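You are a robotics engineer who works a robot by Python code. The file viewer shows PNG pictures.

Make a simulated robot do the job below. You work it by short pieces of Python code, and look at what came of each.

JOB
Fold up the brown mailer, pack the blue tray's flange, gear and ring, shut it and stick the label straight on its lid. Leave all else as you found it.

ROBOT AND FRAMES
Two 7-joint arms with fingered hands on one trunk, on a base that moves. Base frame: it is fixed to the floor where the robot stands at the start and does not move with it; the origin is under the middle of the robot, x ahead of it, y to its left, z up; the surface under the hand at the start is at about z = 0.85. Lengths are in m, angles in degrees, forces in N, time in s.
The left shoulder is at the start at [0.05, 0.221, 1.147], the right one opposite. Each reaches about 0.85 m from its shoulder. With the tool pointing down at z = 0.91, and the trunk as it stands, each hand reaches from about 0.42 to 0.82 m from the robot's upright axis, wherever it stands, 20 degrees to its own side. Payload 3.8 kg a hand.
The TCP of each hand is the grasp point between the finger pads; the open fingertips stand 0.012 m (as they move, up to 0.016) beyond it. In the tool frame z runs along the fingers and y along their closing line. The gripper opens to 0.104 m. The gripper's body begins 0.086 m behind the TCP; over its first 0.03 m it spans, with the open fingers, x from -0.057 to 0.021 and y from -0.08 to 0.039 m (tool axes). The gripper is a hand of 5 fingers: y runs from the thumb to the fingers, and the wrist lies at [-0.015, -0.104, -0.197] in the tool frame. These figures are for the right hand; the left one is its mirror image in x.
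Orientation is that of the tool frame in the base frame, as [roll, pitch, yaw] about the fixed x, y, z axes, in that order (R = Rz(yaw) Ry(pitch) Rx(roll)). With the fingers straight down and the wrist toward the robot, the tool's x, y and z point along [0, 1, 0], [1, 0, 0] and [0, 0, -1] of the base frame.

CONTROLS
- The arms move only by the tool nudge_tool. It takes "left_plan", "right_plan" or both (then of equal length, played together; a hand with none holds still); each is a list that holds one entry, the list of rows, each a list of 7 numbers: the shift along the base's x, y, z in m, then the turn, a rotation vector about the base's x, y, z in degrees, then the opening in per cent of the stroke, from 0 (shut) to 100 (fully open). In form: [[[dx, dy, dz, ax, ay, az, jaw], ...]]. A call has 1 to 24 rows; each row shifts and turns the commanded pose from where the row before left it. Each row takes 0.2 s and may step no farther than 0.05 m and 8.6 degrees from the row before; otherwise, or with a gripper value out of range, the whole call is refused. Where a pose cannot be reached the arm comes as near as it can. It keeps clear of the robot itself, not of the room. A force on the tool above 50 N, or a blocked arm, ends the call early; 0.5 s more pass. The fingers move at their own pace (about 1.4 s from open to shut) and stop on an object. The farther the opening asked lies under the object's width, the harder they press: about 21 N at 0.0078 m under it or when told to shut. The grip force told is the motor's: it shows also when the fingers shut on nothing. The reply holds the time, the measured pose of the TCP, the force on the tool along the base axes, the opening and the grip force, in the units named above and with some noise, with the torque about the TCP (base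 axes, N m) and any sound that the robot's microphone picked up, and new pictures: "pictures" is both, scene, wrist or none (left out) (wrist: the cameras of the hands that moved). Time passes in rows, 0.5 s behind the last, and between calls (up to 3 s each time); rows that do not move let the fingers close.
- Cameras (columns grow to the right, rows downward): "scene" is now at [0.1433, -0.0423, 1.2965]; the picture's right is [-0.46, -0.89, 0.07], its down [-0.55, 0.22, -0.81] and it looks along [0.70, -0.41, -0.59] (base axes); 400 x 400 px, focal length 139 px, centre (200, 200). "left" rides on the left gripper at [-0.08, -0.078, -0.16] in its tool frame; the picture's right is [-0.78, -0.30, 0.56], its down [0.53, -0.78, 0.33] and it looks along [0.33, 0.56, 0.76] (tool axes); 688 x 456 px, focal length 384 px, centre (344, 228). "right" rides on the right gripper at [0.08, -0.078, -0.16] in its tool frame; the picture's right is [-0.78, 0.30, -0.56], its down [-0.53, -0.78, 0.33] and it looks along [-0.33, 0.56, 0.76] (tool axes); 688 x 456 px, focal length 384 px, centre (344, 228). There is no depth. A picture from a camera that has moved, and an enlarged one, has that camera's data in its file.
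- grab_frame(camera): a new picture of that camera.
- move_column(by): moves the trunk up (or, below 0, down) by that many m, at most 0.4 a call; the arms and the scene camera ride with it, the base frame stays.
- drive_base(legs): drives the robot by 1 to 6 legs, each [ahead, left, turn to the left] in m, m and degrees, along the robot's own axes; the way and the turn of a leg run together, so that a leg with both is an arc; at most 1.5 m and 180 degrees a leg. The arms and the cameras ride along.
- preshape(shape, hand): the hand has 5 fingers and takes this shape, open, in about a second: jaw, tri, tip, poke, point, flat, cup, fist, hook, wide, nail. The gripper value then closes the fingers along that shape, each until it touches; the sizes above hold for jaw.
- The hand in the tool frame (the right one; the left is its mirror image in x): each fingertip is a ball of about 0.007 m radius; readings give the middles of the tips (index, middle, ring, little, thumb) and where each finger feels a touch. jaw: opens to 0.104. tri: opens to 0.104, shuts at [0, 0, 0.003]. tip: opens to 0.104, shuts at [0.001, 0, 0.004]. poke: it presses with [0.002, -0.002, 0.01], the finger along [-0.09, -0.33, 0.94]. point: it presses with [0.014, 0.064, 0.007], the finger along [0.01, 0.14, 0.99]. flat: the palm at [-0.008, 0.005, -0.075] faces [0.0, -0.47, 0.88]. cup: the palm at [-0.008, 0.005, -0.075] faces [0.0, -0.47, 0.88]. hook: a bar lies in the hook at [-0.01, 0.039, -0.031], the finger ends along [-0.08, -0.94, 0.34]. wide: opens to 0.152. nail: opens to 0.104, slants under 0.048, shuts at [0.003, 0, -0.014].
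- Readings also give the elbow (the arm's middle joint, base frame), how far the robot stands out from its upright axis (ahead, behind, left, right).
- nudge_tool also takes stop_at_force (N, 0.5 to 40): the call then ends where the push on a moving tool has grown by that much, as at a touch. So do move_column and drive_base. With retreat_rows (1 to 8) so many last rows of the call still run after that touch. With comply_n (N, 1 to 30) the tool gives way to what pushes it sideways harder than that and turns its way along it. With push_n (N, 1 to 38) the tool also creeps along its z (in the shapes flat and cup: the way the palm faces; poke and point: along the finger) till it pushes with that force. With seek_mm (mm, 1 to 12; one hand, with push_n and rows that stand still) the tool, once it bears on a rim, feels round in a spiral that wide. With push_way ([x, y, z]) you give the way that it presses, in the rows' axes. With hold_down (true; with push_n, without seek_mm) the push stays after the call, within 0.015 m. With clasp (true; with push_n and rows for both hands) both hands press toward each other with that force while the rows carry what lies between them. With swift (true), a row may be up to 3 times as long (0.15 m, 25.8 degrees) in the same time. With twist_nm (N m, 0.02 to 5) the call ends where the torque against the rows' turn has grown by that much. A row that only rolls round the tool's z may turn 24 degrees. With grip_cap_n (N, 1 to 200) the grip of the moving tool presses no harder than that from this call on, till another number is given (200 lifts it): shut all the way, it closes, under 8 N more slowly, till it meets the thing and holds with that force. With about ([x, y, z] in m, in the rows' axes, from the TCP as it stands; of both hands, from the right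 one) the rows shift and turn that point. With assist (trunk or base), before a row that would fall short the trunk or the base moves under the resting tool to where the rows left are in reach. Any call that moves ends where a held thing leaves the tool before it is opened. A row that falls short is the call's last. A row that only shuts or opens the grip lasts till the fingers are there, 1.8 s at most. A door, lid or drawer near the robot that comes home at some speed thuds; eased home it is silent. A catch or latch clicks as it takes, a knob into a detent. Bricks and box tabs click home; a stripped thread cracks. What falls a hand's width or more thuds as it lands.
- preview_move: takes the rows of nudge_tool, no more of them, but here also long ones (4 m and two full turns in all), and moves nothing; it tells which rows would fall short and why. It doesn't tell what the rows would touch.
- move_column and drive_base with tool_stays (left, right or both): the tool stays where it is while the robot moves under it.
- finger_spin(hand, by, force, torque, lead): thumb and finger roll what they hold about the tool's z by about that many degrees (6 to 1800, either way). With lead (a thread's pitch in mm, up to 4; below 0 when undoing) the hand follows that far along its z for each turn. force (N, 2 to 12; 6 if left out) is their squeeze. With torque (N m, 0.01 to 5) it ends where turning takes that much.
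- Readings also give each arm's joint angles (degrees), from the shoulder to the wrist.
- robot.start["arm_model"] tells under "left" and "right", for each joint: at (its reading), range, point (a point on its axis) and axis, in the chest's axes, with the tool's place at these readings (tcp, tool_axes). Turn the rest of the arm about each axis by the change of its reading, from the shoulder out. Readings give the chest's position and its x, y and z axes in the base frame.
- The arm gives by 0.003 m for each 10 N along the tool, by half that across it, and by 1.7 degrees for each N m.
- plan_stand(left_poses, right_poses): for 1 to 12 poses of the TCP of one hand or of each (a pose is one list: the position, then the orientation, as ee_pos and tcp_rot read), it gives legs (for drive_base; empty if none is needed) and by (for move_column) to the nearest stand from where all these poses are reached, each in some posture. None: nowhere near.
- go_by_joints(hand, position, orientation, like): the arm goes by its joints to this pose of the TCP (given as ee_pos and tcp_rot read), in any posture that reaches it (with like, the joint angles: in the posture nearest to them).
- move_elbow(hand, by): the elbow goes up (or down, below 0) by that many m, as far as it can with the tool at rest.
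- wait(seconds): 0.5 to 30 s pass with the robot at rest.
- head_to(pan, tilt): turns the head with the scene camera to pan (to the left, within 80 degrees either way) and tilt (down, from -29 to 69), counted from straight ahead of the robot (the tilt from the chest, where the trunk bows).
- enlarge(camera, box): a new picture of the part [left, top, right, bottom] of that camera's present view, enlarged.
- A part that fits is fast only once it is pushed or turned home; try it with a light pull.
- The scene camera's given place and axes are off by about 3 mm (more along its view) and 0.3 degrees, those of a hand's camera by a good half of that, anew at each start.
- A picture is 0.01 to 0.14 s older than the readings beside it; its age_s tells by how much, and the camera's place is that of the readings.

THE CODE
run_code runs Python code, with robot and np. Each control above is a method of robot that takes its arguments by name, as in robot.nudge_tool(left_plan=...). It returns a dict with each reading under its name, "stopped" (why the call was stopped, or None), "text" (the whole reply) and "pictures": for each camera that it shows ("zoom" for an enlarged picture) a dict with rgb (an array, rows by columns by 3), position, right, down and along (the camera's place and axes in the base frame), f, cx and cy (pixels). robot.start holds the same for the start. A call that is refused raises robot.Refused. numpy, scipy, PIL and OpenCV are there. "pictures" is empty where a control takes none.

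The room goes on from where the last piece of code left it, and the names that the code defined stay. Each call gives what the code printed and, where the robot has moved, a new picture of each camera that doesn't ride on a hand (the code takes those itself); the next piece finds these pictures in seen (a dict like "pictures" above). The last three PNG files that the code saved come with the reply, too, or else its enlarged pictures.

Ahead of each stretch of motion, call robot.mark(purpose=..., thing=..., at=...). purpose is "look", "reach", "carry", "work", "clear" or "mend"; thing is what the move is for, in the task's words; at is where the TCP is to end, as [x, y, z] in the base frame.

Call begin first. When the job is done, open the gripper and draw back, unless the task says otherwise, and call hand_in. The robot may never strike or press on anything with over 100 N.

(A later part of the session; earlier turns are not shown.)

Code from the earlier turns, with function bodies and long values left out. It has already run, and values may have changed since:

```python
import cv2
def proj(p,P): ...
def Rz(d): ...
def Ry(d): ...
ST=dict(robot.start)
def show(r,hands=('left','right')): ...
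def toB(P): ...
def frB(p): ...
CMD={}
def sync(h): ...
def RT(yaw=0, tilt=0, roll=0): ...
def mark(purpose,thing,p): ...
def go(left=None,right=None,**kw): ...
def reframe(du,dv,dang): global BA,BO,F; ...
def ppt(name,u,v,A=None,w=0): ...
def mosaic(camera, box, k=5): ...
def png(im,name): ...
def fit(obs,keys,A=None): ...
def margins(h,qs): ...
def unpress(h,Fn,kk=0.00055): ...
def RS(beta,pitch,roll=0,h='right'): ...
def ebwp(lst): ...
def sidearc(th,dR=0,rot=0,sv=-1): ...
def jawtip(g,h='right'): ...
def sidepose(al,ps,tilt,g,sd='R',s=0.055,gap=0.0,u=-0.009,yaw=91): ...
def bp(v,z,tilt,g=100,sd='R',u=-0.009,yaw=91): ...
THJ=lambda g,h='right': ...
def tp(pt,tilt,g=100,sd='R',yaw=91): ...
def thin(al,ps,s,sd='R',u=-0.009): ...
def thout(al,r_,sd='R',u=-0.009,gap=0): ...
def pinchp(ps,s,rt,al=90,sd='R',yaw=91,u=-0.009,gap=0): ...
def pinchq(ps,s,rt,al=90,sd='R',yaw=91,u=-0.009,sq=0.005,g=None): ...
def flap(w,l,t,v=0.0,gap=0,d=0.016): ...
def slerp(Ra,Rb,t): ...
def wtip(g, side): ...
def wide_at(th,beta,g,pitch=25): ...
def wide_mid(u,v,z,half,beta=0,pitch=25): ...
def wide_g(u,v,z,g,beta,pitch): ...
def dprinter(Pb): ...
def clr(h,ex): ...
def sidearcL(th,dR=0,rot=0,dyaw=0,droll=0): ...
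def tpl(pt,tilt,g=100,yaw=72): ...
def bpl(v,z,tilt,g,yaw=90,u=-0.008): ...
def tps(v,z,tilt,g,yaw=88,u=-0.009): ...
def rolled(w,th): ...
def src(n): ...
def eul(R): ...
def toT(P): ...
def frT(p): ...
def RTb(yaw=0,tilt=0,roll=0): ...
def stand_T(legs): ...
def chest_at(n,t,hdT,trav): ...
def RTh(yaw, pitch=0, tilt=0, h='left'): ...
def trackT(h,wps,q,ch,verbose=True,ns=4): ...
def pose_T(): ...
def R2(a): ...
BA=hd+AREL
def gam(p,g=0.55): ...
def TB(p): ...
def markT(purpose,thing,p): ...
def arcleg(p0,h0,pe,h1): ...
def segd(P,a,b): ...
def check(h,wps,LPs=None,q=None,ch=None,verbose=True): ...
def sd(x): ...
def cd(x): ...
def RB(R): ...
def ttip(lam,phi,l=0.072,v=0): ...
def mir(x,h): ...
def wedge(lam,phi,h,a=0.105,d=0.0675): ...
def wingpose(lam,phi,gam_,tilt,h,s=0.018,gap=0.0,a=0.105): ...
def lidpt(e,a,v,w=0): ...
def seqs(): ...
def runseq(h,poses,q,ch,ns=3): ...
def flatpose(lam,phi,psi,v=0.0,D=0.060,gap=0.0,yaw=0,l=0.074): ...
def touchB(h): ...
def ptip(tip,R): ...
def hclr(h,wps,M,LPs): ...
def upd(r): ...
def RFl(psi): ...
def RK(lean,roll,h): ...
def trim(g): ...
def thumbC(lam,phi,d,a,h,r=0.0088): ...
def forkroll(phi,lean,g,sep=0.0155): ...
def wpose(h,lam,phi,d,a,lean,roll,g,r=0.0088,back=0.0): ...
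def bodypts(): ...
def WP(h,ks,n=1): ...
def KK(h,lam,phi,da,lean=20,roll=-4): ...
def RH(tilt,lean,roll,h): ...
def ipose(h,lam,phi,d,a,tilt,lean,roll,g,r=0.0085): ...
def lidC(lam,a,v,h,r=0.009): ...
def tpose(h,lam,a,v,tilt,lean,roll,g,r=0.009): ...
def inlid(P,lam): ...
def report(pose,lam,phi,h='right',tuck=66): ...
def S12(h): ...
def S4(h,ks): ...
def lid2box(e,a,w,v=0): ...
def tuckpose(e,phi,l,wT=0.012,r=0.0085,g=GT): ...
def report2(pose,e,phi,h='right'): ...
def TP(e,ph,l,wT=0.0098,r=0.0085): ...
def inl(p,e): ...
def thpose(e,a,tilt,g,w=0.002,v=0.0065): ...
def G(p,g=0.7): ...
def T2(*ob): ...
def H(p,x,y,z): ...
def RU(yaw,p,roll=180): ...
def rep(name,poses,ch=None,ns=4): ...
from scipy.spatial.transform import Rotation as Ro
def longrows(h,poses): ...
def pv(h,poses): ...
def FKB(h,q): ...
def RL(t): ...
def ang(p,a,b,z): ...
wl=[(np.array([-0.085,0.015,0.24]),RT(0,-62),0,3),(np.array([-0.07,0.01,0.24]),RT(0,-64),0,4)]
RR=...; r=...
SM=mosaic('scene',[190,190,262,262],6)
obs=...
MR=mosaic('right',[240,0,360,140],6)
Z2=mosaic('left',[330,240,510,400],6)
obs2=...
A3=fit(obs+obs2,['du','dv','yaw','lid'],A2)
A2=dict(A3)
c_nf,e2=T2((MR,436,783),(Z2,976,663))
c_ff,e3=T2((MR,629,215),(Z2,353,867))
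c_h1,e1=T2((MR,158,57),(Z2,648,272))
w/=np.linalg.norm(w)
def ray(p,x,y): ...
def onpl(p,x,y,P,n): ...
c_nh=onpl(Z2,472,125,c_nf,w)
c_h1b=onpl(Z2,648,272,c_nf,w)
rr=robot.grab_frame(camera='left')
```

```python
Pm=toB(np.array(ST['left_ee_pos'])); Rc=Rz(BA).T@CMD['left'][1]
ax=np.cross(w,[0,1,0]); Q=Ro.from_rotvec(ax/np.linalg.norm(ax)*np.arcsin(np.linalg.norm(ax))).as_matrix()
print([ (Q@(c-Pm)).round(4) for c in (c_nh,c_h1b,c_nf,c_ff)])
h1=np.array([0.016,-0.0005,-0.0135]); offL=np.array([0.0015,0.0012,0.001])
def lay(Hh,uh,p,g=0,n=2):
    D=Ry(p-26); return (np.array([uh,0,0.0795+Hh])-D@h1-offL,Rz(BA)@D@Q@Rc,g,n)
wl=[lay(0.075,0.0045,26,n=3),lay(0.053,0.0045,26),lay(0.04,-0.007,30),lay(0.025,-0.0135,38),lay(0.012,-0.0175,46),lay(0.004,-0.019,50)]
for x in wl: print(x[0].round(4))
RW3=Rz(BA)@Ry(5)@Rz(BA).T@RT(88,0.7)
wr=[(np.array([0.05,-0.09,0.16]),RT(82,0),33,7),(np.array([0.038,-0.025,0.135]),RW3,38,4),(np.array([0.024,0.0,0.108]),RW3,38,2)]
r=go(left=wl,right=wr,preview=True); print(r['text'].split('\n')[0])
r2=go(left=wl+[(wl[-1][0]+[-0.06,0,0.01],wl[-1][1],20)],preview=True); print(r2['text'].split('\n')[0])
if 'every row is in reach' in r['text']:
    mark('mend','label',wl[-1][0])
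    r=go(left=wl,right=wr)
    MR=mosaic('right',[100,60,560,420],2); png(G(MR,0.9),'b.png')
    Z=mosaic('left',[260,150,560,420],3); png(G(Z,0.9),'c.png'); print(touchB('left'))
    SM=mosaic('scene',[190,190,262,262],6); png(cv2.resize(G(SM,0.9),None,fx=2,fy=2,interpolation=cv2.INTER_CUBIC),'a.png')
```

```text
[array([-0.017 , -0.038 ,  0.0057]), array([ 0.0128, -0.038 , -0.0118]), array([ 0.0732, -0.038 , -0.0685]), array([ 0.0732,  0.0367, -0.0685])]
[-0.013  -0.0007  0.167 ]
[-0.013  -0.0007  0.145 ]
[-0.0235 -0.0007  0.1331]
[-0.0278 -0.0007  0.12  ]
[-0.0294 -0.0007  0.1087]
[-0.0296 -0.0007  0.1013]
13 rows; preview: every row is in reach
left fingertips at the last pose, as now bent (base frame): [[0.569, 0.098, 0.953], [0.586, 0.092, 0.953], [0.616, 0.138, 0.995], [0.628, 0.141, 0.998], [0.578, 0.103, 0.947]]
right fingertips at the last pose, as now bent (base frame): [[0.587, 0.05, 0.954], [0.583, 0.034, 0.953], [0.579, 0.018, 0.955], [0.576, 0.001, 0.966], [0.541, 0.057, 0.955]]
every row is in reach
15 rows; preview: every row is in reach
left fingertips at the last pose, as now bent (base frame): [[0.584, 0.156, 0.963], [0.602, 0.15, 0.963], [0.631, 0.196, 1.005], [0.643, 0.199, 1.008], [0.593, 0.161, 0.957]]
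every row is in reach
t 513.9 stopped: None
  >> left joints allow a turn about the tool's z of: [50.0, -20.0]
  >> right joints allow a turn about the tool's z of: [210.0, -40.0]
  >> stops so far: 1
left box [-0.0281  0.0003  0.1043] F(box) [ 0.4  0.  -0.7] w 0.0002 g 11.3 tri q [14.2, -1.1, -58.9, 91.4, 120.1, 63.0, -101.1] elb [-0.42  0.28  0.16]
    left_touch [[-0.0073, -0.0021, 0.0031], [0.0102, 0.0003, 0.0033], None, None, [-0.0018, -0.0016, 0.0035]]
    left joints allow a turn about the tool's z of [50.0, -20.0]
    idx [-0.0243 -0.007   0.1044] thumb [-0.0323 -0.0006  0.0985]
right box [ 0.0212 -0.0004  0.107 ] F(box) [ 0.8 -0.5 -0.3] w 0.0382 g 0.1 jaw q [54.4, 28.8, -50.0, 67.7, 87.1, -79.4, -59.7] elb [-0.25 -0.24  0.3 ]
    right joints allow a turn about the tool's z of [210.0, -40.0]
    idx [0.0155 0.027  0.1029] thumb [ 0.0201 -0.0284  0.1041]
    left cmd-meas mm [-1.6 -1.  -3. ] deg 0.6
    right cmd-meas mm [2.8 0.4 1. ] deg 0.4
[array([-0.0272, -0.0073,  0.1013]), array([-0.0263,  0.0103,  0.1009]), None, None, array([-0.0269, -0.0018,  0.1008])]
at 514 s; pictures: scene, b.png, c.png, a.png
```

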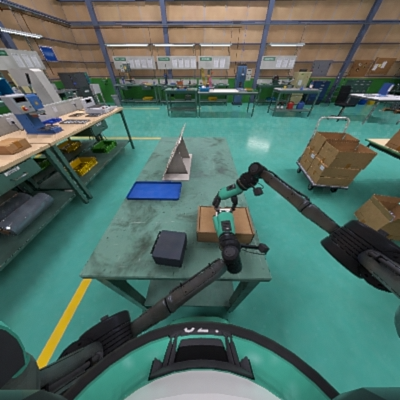

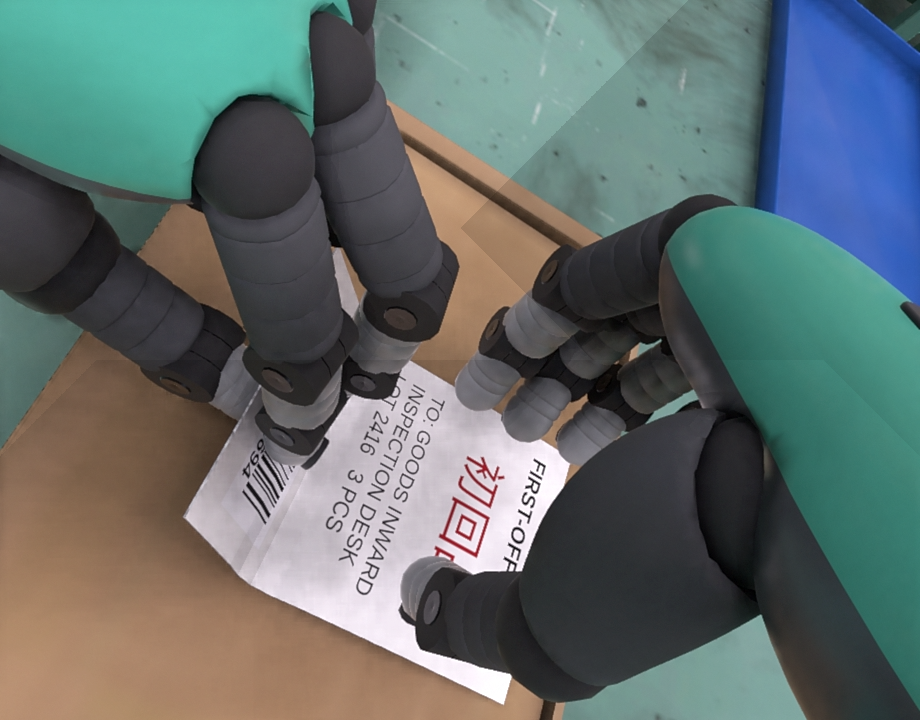

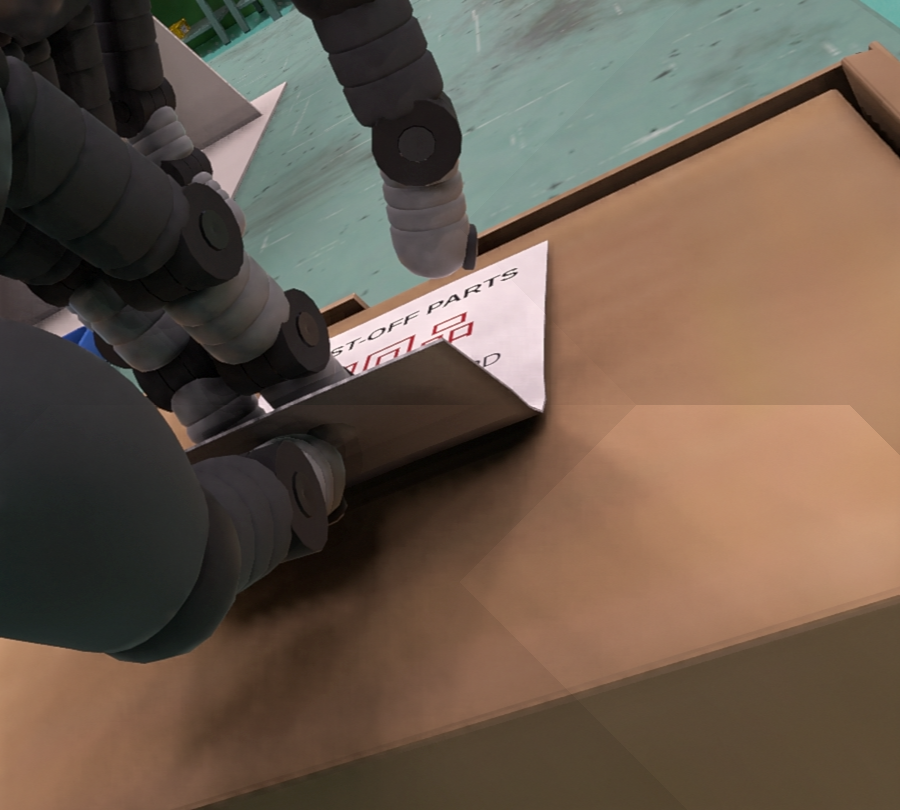

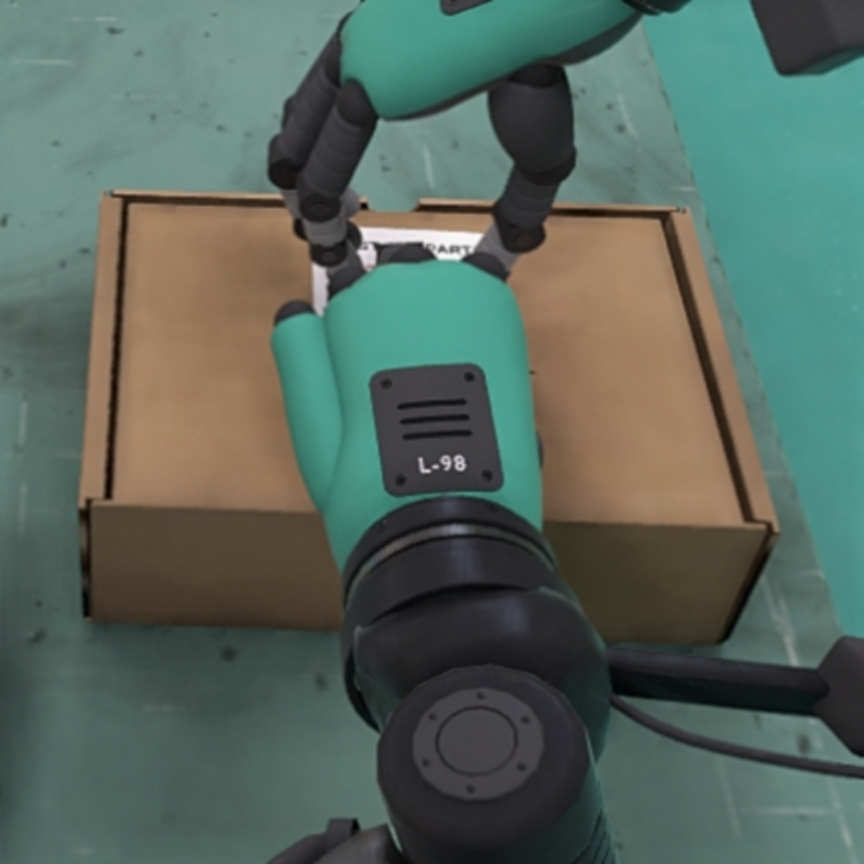

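```python
a,ea=T2((MR,504,704),(Z,548,240)); b,eb=T2((MR,247,581),(Z,542,411)); c,ec=T2((MR,183,516),(Z,445,341)); print(a.round(4),b.round(4),c.round(4),ea,eb,ec)
d=a-b; print('side yaw',np.degrees(np.arctan2(d[1],d[0]))); d=a-c; print('side yaw',np.degrees(np.arctan2(d[1],d[0])))
print('left cam: label far edge, lid front edge, hinge edge'); ang(Z,(548,240),(330,340),0.0765); ang(Z,(836,89),(480,255),0.0765); ang(Z,(899,594),(200,808),0.081)
print('right cam: label far edge'); ang(MR,(504,704),(570,462),0.0765)
print('head'); ang(SM,(182,114),(245,116.5),0.0765); ang(SM,(64,102),(331.5,109.5),0.0765)
Z3=mosaic('left',[360,160,560,290],6); png(G(Z3,0.9),'a.png')
```

```text
[ 0.0615 -0.0406  0.0779] [-0.0152 -0.0379  0.0828] [-0.0369 -0.0367  0.1122] 0.0003059096919312161 0.00031491470960474585 0.0005373381581734532
side yaw -1.994232611865814
side yaw -2.2582816766099865
left cam: label far edge, lid front edge, hinge edge
[ 0.0649 -0.0397  0.0765] [0.0658 0.0199 0.0765] 89.16
[ 0.0733 -0.1082  0.0765] [ 0.0743 -0.0221  0.0765] 89.36
[-0.0763 -0.0765  0.081 ] [-0.0762  0.0183  0.081 ] 89.93
right cam: label far edge
[ 0.0623 -0.0407  0.0765] [0.0645 0.0337 0.0765] 88.31
head
[0.0622 0.0139 0.0765] [ 0.0617 -0.0378  0.0765] -90.64
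[0.0717 0.1119 0.0765] [ 0.0727 -0.1105  0.0765] -89.74
at 514 s; pictures: a.png
```

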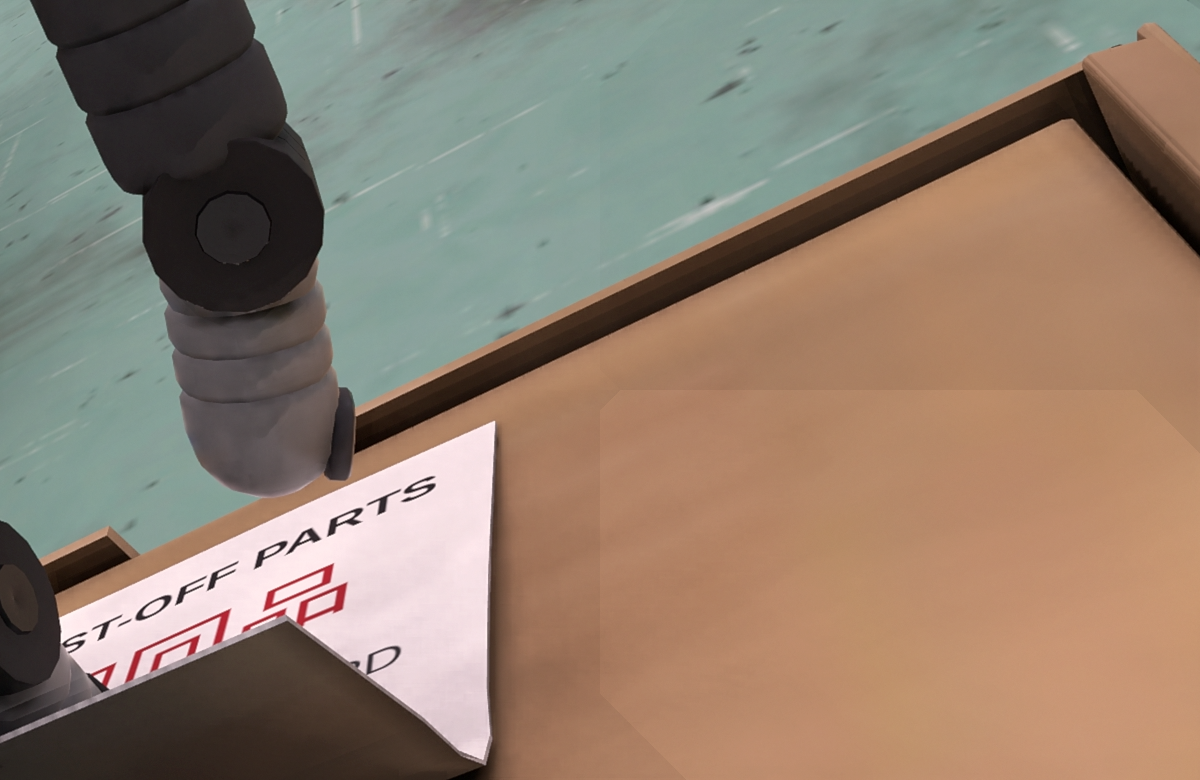

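```python
Pl=toB(CMD['left'][0]); Rl=Rz(1.5)@CMD['left'][1]
mark('mend','label',[0.019,0,0.088])
r=go(left=[(Pl+[-0.004,0.0005,-0.001],Rl,0,2)],right=[(np.array([0.020,0.0,0.0935]),RW3,38,2)])
MR=mosaic('right',[100,60,560,420],2); png(G(MR,0.9),'b.png')
Z=mosaic('left',[260,150,560,420],3); png(G(Z,0.9),'c.png'); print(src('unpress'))
```

```text
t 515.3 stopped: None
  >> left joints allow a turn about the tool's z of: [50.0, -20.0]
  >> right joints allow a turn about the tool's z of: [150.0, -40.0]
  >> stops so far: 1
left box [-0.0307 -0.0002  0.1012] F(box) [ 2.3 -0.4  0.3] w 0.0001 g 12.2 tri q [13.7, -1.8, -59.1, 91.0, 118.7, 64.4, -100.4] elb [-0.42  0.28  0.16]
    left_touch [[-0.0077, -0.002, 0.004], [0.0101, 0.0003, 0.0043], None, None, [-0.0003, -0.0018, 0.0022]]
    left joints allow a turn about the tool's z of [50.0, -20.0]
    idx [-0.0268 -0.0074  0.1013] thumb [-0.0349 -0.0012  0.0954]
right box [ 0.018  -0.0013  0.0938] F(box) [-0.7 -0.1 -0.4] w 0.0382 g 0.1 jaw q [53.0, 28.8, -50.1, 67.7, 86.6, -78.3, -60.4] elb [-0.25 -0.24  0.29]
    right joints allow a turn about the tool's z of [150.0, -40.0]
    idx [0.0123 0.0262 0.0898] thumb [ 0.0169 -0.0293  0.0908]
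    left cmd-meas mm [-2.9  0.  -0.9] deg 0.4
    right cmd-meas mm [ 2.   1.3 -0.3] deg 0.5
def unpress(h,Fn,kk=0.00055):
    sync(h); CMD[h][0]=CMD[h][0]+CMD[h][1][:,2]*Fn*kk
at 515 s; pictures: scene, b.png, c.png
```

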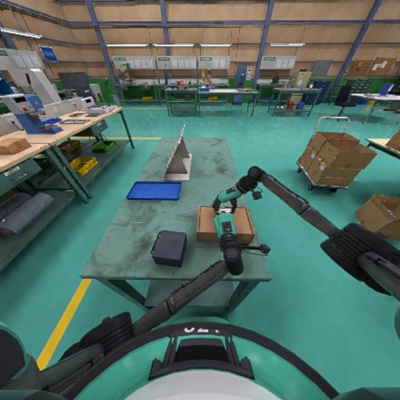

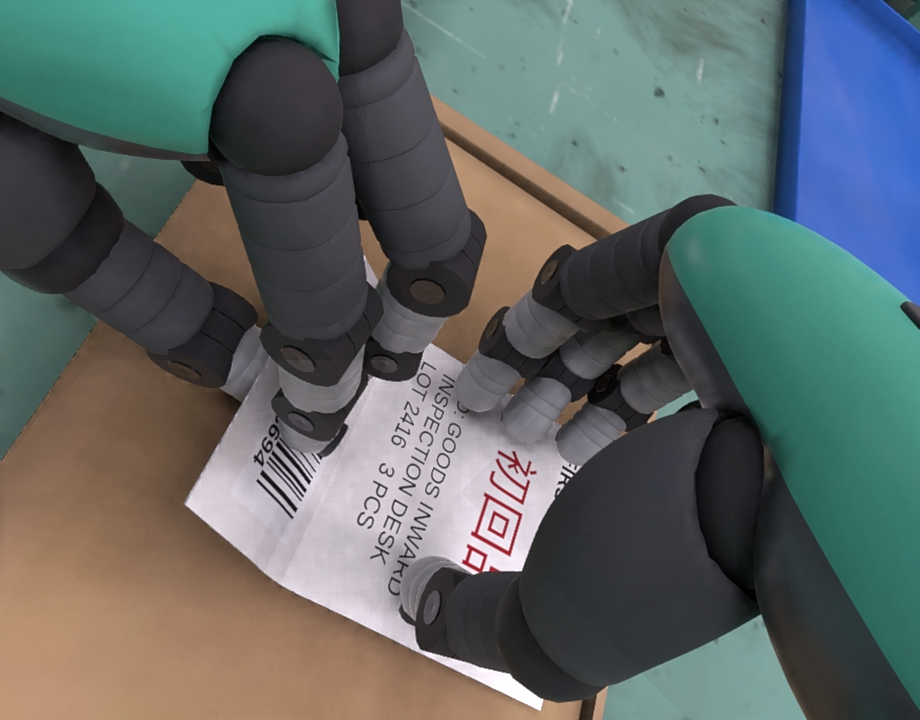

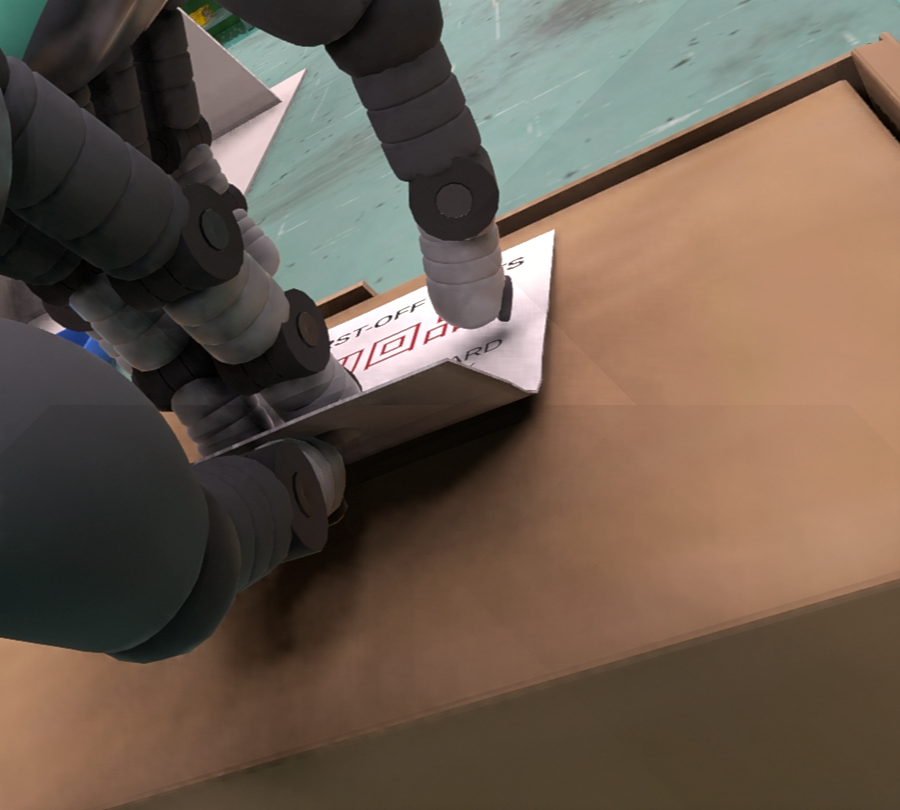

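```python
a,ea=T2((MR,541,711),(Z,555,230)); b,eb=T2((MR,280,584),(Z,538,392)); c,ec=T2((MR,184,502),(Z,447,361)); print(a.round(4),b.round(4),c.round(4),ea,eb,ec)
d=a-b; print('side yaw',np.degrees(np.arctan2(d[1],d[0])))
ang(Z,(555,230),(330,330),0.0765); ang(Z,(845,80),(505,232),0.0765); ang(Z,(899,578),(130,808),0.081)
mark('work','label',[0.019,0,0.086])
r=robot.nudge_tool(right_plan=[[[0,0,0,0,0,0,38]]*6],push_n=16,hold_down=True,push_way=[0,0,-1]); show(r); print(touchB('right'),touchB('left'))
MR=mosaic('right',[100,60,560,420],2); png(G(MR,0.9),'b.png')
Z=mosaic('left',[260,150,560,420],3); png(G(Z,0.9),'c.png')
```

```text
[ 0.0628 -0.0414  0.0772] [-0.0136 -0.0388  0.0835] [-0.0417 -0.0374  0.1097] 0.0002576159243506679 0.00013710737365753967 0.00014203578413410603
side yaw -1.9070413570831775
[ 0.0644 -0.0414  0.0765] [0.0663 0.0204 0.0765] 88.28
[ 0.073  -0.1094  0.0765] [ 0.0764 -0.0285  0.0765] 87.61
[-0.0758 -0.0796  0.081 ] [-0.0763  0.0285  0.081 ] 90.25
t 517.1 stopped: None
  >> right joints allow a turn about the tool's z of: [200.0, -40.0]
  >> stops so far: 1
left box [-0.032   0.0008  0.0987] F(box) [ 2.4 -1.4 -3.9] w 0.0001 g 12.0 tri q [13.8, -1.8, -59.1, 90.7, 118.8, 64.3, -100.3] elb [-0.42  0.28  0.16]
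    left_mean force [-1.28, -2.54, -2.47]
    left_touch [[-0.0067, -0.0023, 0.0036], [0.0095, 0.0, 0.0033], None, None, [-0.0009, -0.0022, 0.0019]]
    idx [-0.0277 -0.0062  0.0977] thumb [-0.0362 -0.0002  0.0929]
right box [0.0176 0.0003 0.0889] F(box) [-0.7 -0.3 14.8] w 0.04 g 0.0 jaw q [52.8, 28.3, -50.1, 66.7, 86.4, -77.8, -61.5] elb [-0.25 -0.24  0.29]
    right_mean force [0.06, 0.72, 12.31]
    right_still pressing with 16
    right_touch [[0.0093, 0.0281, 0.0125], [-0.0145, 0.024, 0.0106], None, None, [0.0027, -0.0325, 0.0115]]
    right joints allow a turn about the tool's z of [200.0, -40.0]
    idx [0.0118 0.0277 0.0849] thumb [ 0.0166 -0.0277  0.0858]
[array([0.0082, 0.0286, 0.0771]), array([0.0319, 0.0238, 0.077 ]), None, None, array([ 0.013 , -0.0322,  0.0778])] [array([-0.0309, -0.0062,  0.0952]), array([-0.0307,  0.0101,  0.0952]), None, None, array([-0.0324, -0.0004,  0.0959])]
at 517 s; pictures: scene, b.png, c.png
```

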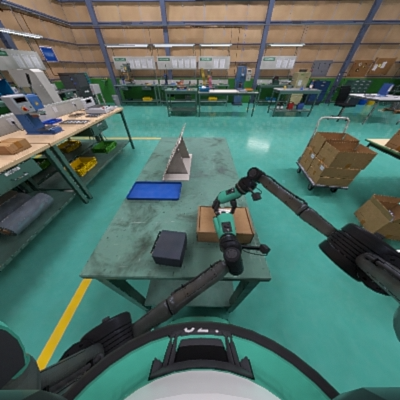

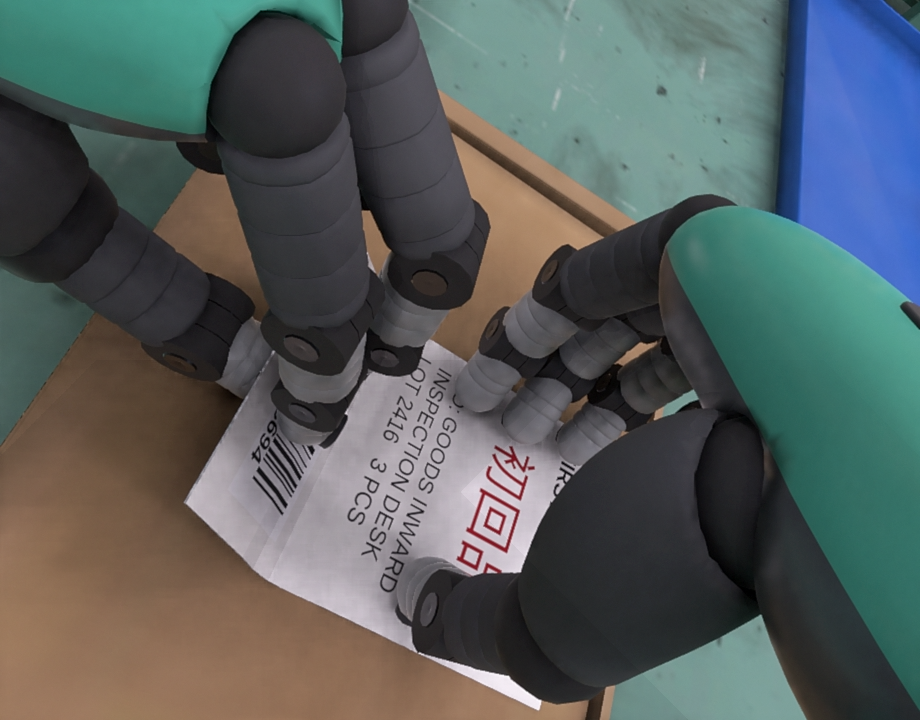

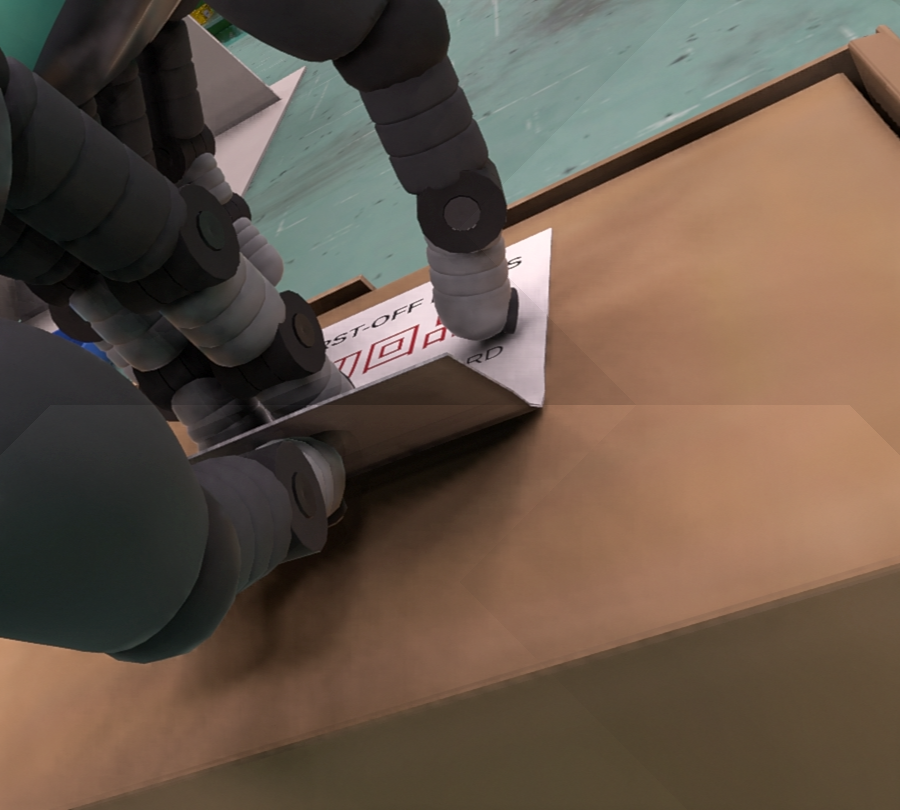

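```python
Pl=toB(CMD['left'][0])
wl=[(Pl+[0.0,0,0.006],None,20,2),(Pl+[-0.028,0,0.008],None,20,5)]
mark('clear','label',wl[-1][0])
r=go(left=wl,stop_at_force=9); show(r,('right',)); print(touchB('left'),ST['left_fingertips'])
MR=mosaic('right',[40,60,500,420],2); png(G(MR,0.9),'b.png')
Z=mosaic('left',[260,150,560,420],3); png(G(Z,0.9),'c.png')
```

```text
t 518.8 stopped: stopped in row 6 (left hand): the force on the tool changed by as much as was asked; the commanded pose now lies on the row's line, as far along as the tool got
  >> left joints allow a turn about the tool's z of: [50.0, -20.0]
  >> stops so far: 1
  >> stopped in row 6 (left hand): the force on the tool changed by as much as was asked; the commanded pose now lies on the row's line, as far along as the tool got
left box [-0.043   0.0032  0.1064] F(box) [-2.1  1.1  2.2] w 0.0255 g 0.1 tri q [15.5, 0.5, -62.3, 93.2, 120.8, 67.9, -99.7] elb [-0.41  0.29  0.16]
    left_touch [None, None, None, None, [-0.0016, -0.0162, -0.0003]]
    left joints allow a turn about the tool's z of [50.0, -20.0]
    idx [-0.0273 -0.0036  0.1153] thumb [-0.0591 -0.0002  0.0901]
    left cmd-meas mm [0. 0. 0.] deg 0.0
t 518.8 stopped: stopped in row 6 (left hand): the force on the tool changed by as much as was asked; the commanded pose now lies on the row's line, as far along as the tool got
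  >> left joints allow a turn about the tool's z of: [50.0, -20.0]
  >> stops so far: 1
  >> stopped in row 6 (left hand): the force on the tool changed by as much as was asked; the commanded pose now lies on the row's line, as far along as the tool got
right box [ 0.0186 -0.0006  0.0883] F(box) [-0.4 -1.2 13.7] w 0.0397 g 0.0 jaw q [52.6, 28.4, -49.9, 66.8, 86.7, -77.5, -61.9] elb [-0.25 -0.24  0.29]
    right_still pressing with 16
    right_touch [None, [-0.0148, 0.0241, 0.0108], None, None, None]
    idx [0.0128 0.0269 0.0845] thumb [ 0.0176 -0.0286  0.085 ]
[None, None, None, None, array([-0.0553, -0.0005,  0.0964])] [[-0.0089, 0.0167, 0.0036], [0.0094, 0.0172, 0.0045], [0.0252, -0.0056, -0.0565], [0.0362, -0.0084, -0.0627], [-0.0004, -0.0231, 0.002]]
at 519 s; pictures: scene, b.png, c.png
```

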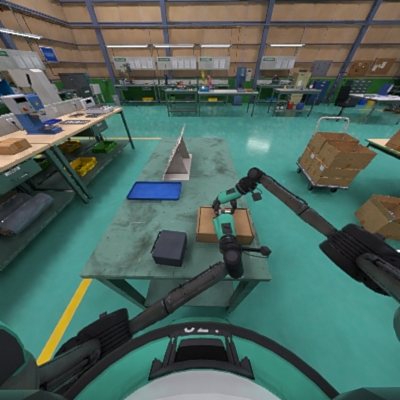

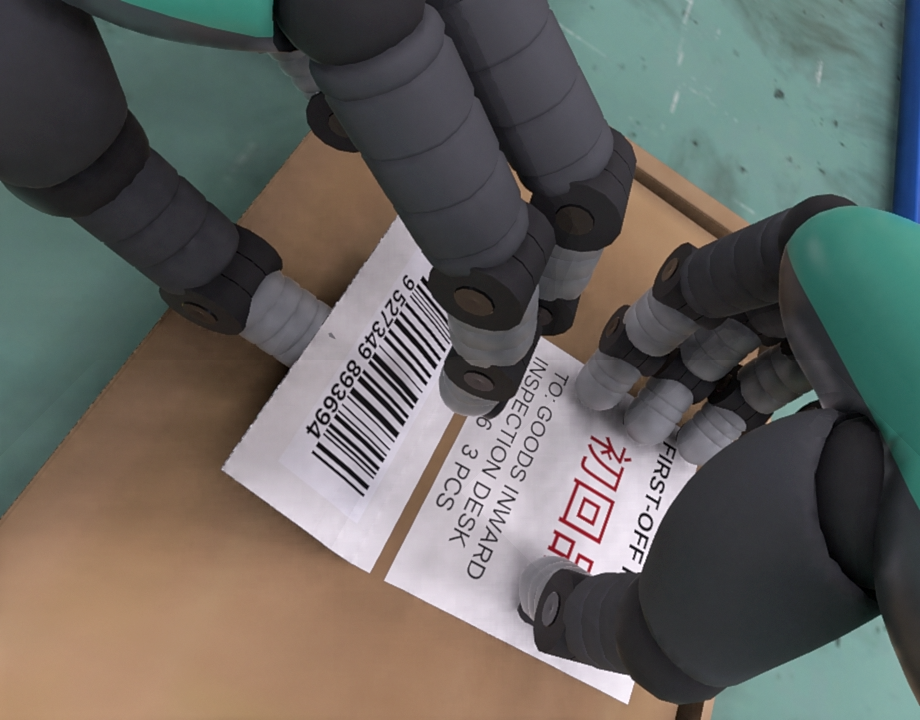

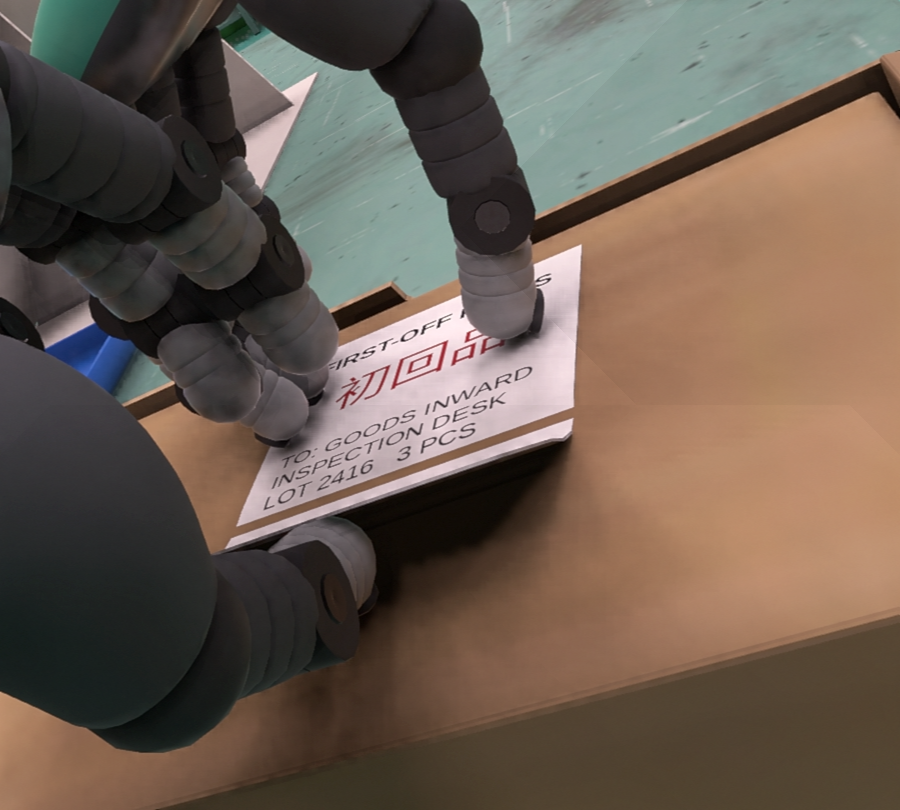

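```python
sync('left'); Pl=toB(CMD['left'][0]); CMD['left'][2]=20
wl=[(Pl+[-0.012,0,0.002],None,20,2),(Pl+[-0.036,0,0.004],None,20,4)]
mark('clear','label',wl[-1][0])
r=go(left=wl,stop_at_force=17); show(r,('right',)); print(touchB('left'),ST['left_fingertips'])
MR=mosaic('right',[0,40,460,400],2); png(G(MR,0.9),'b.png')
Z=mosaic('left',[260,150,560,420],3); png(G(Z,0.9),'c.png')
```

```text
t 521.4 stopped: None
  >> left joints allow a turn about the tool's z of: [60.0, -30.0]
  >> stops so far: 1
left box [-0.0762  0.0027  0.1075] F(box) [0.1 0.2 0.3] w 0.0202 g 0.0 tri q [11.6, 2.1, -64.7, 98.3, 118.0, 70.8, -100.3] elb [-0.43  0.3   0.16]
    left joints allow a turn about the tool's z of [60.0, -30.0]
    idx [-0.0604 -0.004   0.1164] thumb [-0.0876  0.0007  0.0937]
    left cmd-meas mm [-2.8  0.4  2.9] deg 0.2
t 521.4 stopped: None
  >> left joints allow a turn about the tool's z of: [60.0, -30.0]
  >> stops so far: 1
right box [0.0177 0.0004 0.0893] F(box) [-0.8 -1.9 16.1] w 0.0403 g 0.0 jaw q [52.5, 28.4, -49.8, 66.8, 86.6, -77.4, -61.8] elb [-0.25 -0.24  0.29]
    right_still pressing with 16
    right_touch [None, [-0.0149, 0.0249, 0.0107], None, None, [0.0048, -0.0317, 0.0117]]
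    idx [0.012  0.0279 0.0855] thumb [ 0.0165 -0.0267  0.0862]
[] [[-0.0089, 0.0167, 0.0036], [0.0094, 0.0172, 0.0045], [0.0253, -0.0073, -0.0552], [0.0356, -0.0082, -0.0616], [0.0003, -0.0178, 0.0031]]
at 521 s; pictures: scene, b.png, c.png
```

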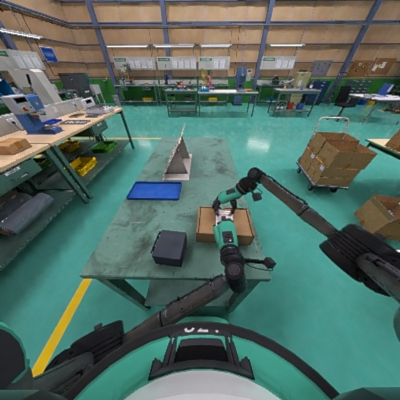

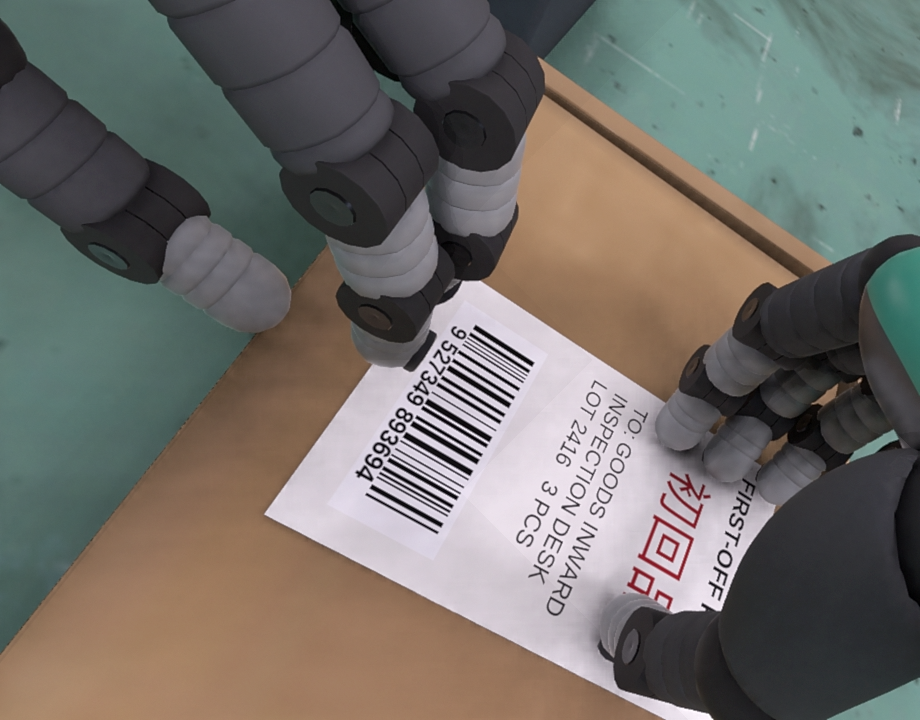

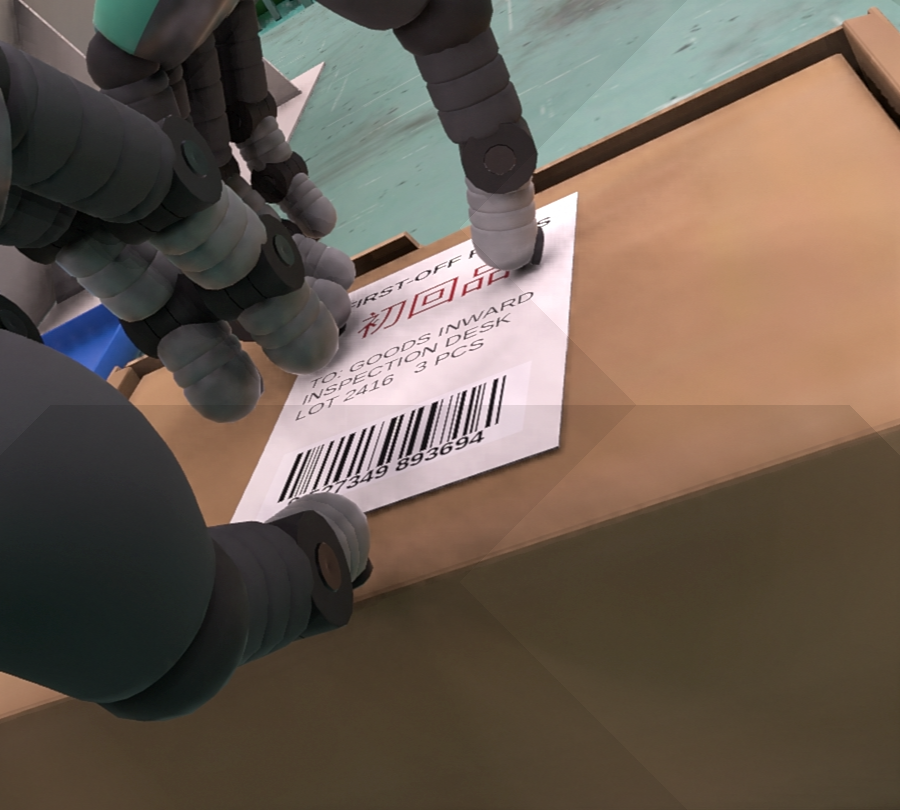

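```python
sync('left'); CMD['left'][2]=20; unpress('right',16,0.0004); CMD['right'][2]=38
wl=[(np.array([-0.11,0.02,0.135]),None,30,2),(np.array([-0.13,0.16,0.24]),RT(-25,-38),100,5)]
wr=[(np.array([0.022,0.0,0.097]),RW3,38,2),(np.array([0.042,0.0,0.097]),RW3,38,2),(np.array([0.043,0.0,0.092]),RW3,38,3)]
r=go(left=wl,right=wr,preview=True); print(r['text'].split('\n')[0])
if 'every row is in reach' in r['text']:
    mark('work','label',[0.043,0,0.088])
    r=go(left=wl,right=wr)
    r=robot.nudge_tool(right_plan=[[[0,0,0,0,0,0,38]]*5],push_n=12,push_way=[0,0,-1]); show(r,('right',)); print(touchB('right'))
    SM=mosaic('scene',[190,190,262,262],6); png(cv2.resize(G(SM,0.9),None,fx=2,fy=2,interpolation=cv2.INTER_CUBIC),'a.png')
```

```text
7 rows; preview: left hand would fall short: row 7 (row 7: joint 4 at its end (1 is at the shoulder); short by 0.036 m and 6.0 degrees; the last pose is in reach with the trunk moved by 0.05 m; with assist the robot looks for a place from which the rows are in reach)
left fingertips at the last pose, as now bent (base frame): [[0.74, 0.15, 1.099], [0.754, 0.139, 1.099], [0.802, 0.171, 1.131], [0.813, 0.168, 1.136], [0.765, 0.166, 1.079]]
right fingertips at the last pose, as now bent (base frame): [[0.586, 0.028, 0.934], [0.581, 0.012, 0.932], [0.577, -0.004, 0.935], [0.574, -0.021, 0.945], [0.533, 0.037, 0.936]]
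left hand would fall short: row 7 (row 7: joint 4 at its end (1 is at the shoulder); short by 0.036 m and 6.0 degrees; the last pose is in reach with the trunk moved by 0.05 m; with assist the robot looks for a place from which the rows are in reach)
at 521 s; pictures: scene
```

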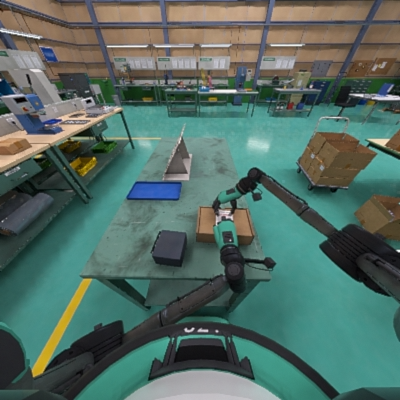

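```python
wl=[(np.array([-0.10,0.03,0.14]),None,30,2),(np.array([-0.03,0.24,0.22]),RT(-40,-38),100,6)]
wr=[(np.array([0.022,0.0,0.097]),RW3,38,2),(np.array([0.042,0.0,0.097]),RW3,38,3),(np.array([0.043,0.0,0.092]),RW3,38,3)]
r=go(left=wl,right=wr,preview=True); print(r['text'].split('\n')[0])
if 'every row is in reach' in r['text']:
    mark('work','label',[0.043,0,0.088])
    r=go(left=wl,right=wr)
    r=robot.nudge_tool(right_plan=[[[0,0,0,0,0,0,38]]*5],push_n=12,push_way=[0,0,-1]); show(r,('right',)); print(touchB('right'))
    SM=mosaic('scene',[190,190,262,262],6); png(cv2.resize(G(SM,0.9),None,fx=2,fy=2,interpolation=cv2.INTER_CUBIC),'a.png')
```

```text
8 rows; preview: every row is in reach
left fingertips at the last pose, as now bent (base frame): [[0.791, 0.037, 1.079], [0.802, 0.023, 1.079], [0.856, 0.041, 1.111], [0.867, 0.035, 1.116], [0.82, 0.046, 1.058]]
right fingertips at the last pose, as now bent (base frame): [[0.586, 0.028, 0.934], [0.581, 0.012, 0.932], [0.577, -0.004, 0.935], [0.574, -0.021, 0.945], [0.532, 0.038, 0.936]]
every row is in reach
t 523.9 stopped: None
  >> left joints allow a turn about the tool's z of: [190.0, -30.0]
  >> right joints allow a turn about the tool's z of: [190.0, -20.0]
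  >> stops so far: 1
left box [-0.0255  0.2397  0.2216] F(box) [-0.9 -0.6 -0.3] w 0.0964 g 0.1 tri q [73.4, 74.3, -94.0, 120.9, 160.0, 6.3, -83.9] elb [-0.41  0.59  0.41]
    left joints allow a turn about the tool's z of [190.0, -30.0]
    idx [0.0053 0.2023 0.2548] thumb [-0.0603  0.2683  0.1835]
right box [ 0.0439 -0.0002  0.0898] F(box) [-0.1 -0.1  2.3] w 0.041 g 0.1 jaw q [57.4, 23.3, -50.6, 56.0, 85.8, -79.6, -65.3] elb [-0.23 -0.21  0.3 ]
    right_touch [None, None, [-0.0308, 0.0271, 0.0077], None, None]
    right joints allow a turn about the tool's z of [190.0, -20.0]
    idx [0.0381 0.0272 0.0853] thumb [ 0.0425 -0.0282  0.0874]
    left cmd-meas mm [-4.5  0.3 -1.6] deg 0.2
    right cmd-meas mm [-0.9  0.2  2.2] deg 0.7
t 525.5 stopped: None
  >> right joints allow a turn about the tool's z of: [190.0, -20.0]
  >> stops so far: 1
right box [0.0436 0.0003 0.0889] F(box) [-2.   0.1 13.1] w 0.0407 g 0.0 jaw q [57.0, 23.3, -50.2, 55.9, 85.9, -79.1, -66.1] elb [-0.24 -0.21  0.3 ]
    right_mean force [0.34, 0.87, 9.73]
    right_touch [None, [-0.0101, 0.0238, 0.011], [-0.0296, 0.0264, 0.0069], None, None]
    right joints allow a turn about the tool's z of [190.0, -20.0]
    idx [0.0378 0.0277 0.0847] thumb [ 0.0423 -0.0277  0.0861]
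[None, array([0.0534, 0.0236, 0.0767]), array([0.0733, 0.0257, 0.0791]), None, None]
at 526 s; pictures: scene, a.png
```

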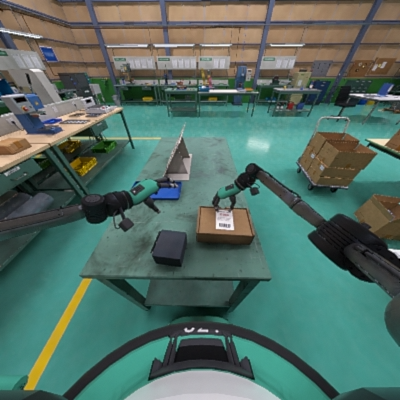

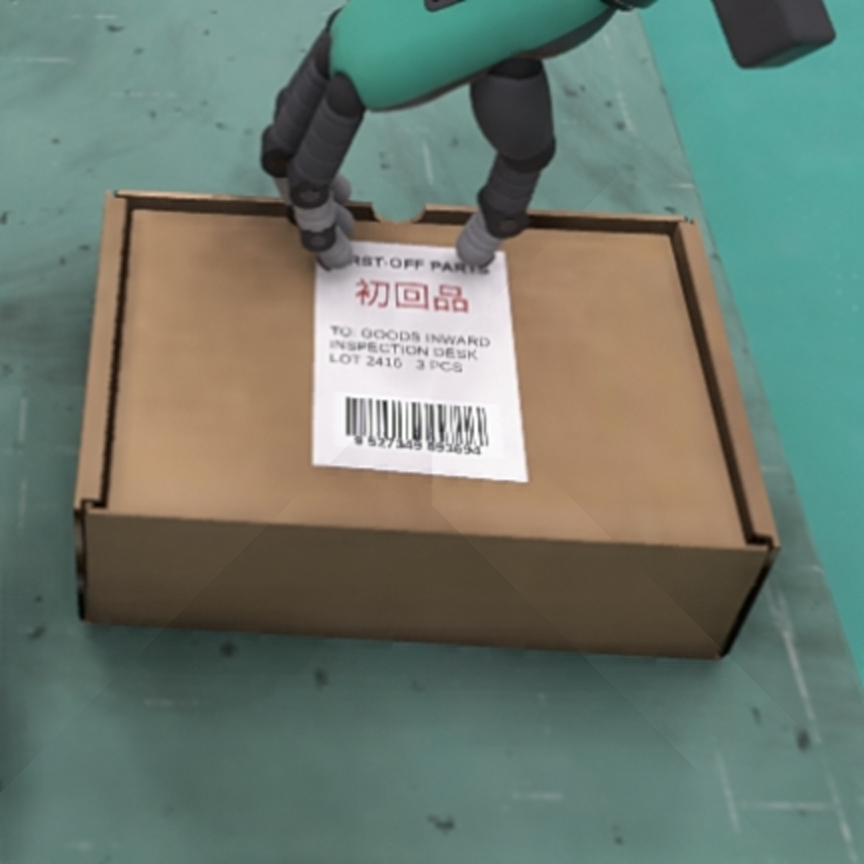

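```python
ang(SM,(156.5,232),(264,241),0.081); ang(SM,(156.5,232),(157.5,130),0.079)
obs2=[('lid',-0.304,0.1105,SM,66.5,105),('lid',-0.304,-0.1105,SM,335,117),('back',-0.155,0.118,SM,43,255.5),('back',-0.155,-0.118,SM,384,273.5),
('outL',0.078,0.199,SM,53.5,96.5),('outR',0.078,-0.199,SM,347,111),('outL',-0.078,0.199,SM,37,254.5),('outR',-0.078,-0.199,SM,390,274),('outL',-0.078,0.121,SM,39.5,309),('outR',-0.078,-0.121,SM,362,329)]
A3=fit(obs2,['du','dv','yaw','back','lid'],A2); print('e',180-A3['back']-A3['lid'])
unpress('right',13,0.0003); CMD['right'][2]=38
RW4=Rz(BA)@Ry(4)@Rz(BA).T@RT(87,0.0)
wr=[(np.array([0.038,0.0,0.103]),RW4,38,1),(np.array([-0.02,-0.001,0.106]),RW4,38,2),(np.array([-0.036,-0.001,0.098]),RW4,38,1)]
r=go(right=wr,preview=True); print(r['text'].split('\n')[0])
if 'every row is in reach' in r['text']:
    mark('work','label',[-0.036,0,0.091])
    r=go(right=wr)
    r=robot.nudge_tool(right_plan=[[[0,0,0,0,0,0,38]]*6],push_n=13,push_way=[0,0,-1]); show(r,('right',)); print(touchB('right'))
    SM=mosaic('scene',[190,190,262,262],6); png(cv2.resize(G(SM,0.9),None,fx=2,fy=2,interpolation=cv2.INTER_CUBIC),'a.png')
    LL=robot.grab_frame(camera='left')['pictures']['left']; png(cv2.resize(G(LL,0.8),None,fx=2,fy=2,interpolation=cv2.INTER_CUBIC),'b.png')
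```

```text
[-0.0607  0.0402  0.081 ] [-0.0651 -0.0358  0.081 ] -93.3
[-0.0593  0.04    0.079 ] [0.0393 0.0352 0.079 ] -2.82
{'du': -0.0065, 'dv': 0.0008, 'yaw': -1.2905, 'back': 88.8712, 'lid': 92.1388} rms 0.55
e -1.0100035391887445
4 rows; preview: every row is in reach
right fingertips at the last pose, as now bent (base frame): [[0.605, 0.104, 0.94], [0.6, 0.088, 0.939], [0.595, 0.073, 0.94], [0.592, 0.056, 0.952], [0.551, 0.115, 0.942]]
every row is in reach
t 529.6 stopped: None
  >> right joints allow a turn about the tool's z of: [130.0, -120.0]
  >> stops so far: 1
right box [-0.0368 -0.0011  0.0956] F(box) [-0.3 -0.8  0.2] w 0.0407 g 0.2 jaw q [45.0, 37.1, -48.3, 86.7, 84.4, -76.1, -50.9] elb [-0.29 -0.28  0.28]
    right joints allow a turn about the tool's z of [130.0, -120.0]
    idx [-0.042   0.0264  0.0912] thumb [-0.0387 -0.0291  0.093 ]
    right cmd-meas mm [0.8 0.1 2.4] deg 1.2
t 531.0 stopped: None
  >> right joints allow a turn about the tool's z of: [140.0, -120.0]
  >> stops so far: 1
right box [-0.0367  0.0007  0.0908] F(box) [-2.   0.3 14.3] w 0.0384 g 0.1 jaw q [44.4, 36.7, -48.1, 85.8, 84.7, -75.1, -52.3] elb [-0.29 -0.28  0.28]
    right_mean force [0.86, 0.13, 9.38]
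    right_touch [[0.0069, 0.0278, 0.0125], [-0.015, 0.0231, 0.0108], None, None, None]
    right joints allow a turn about the tool's z of [140.0, -120.0]
    idx [-0.0414  0.0273  0.0869] thumb [-0.0386 -0.0273  0.0878]
[array([-0.0431,  0.0288,  0.0787]), array([-0.0214,  0.023 ,  0.0788]), None, None, None]
at 532 s; pictures: scene, a.png, b.png
```

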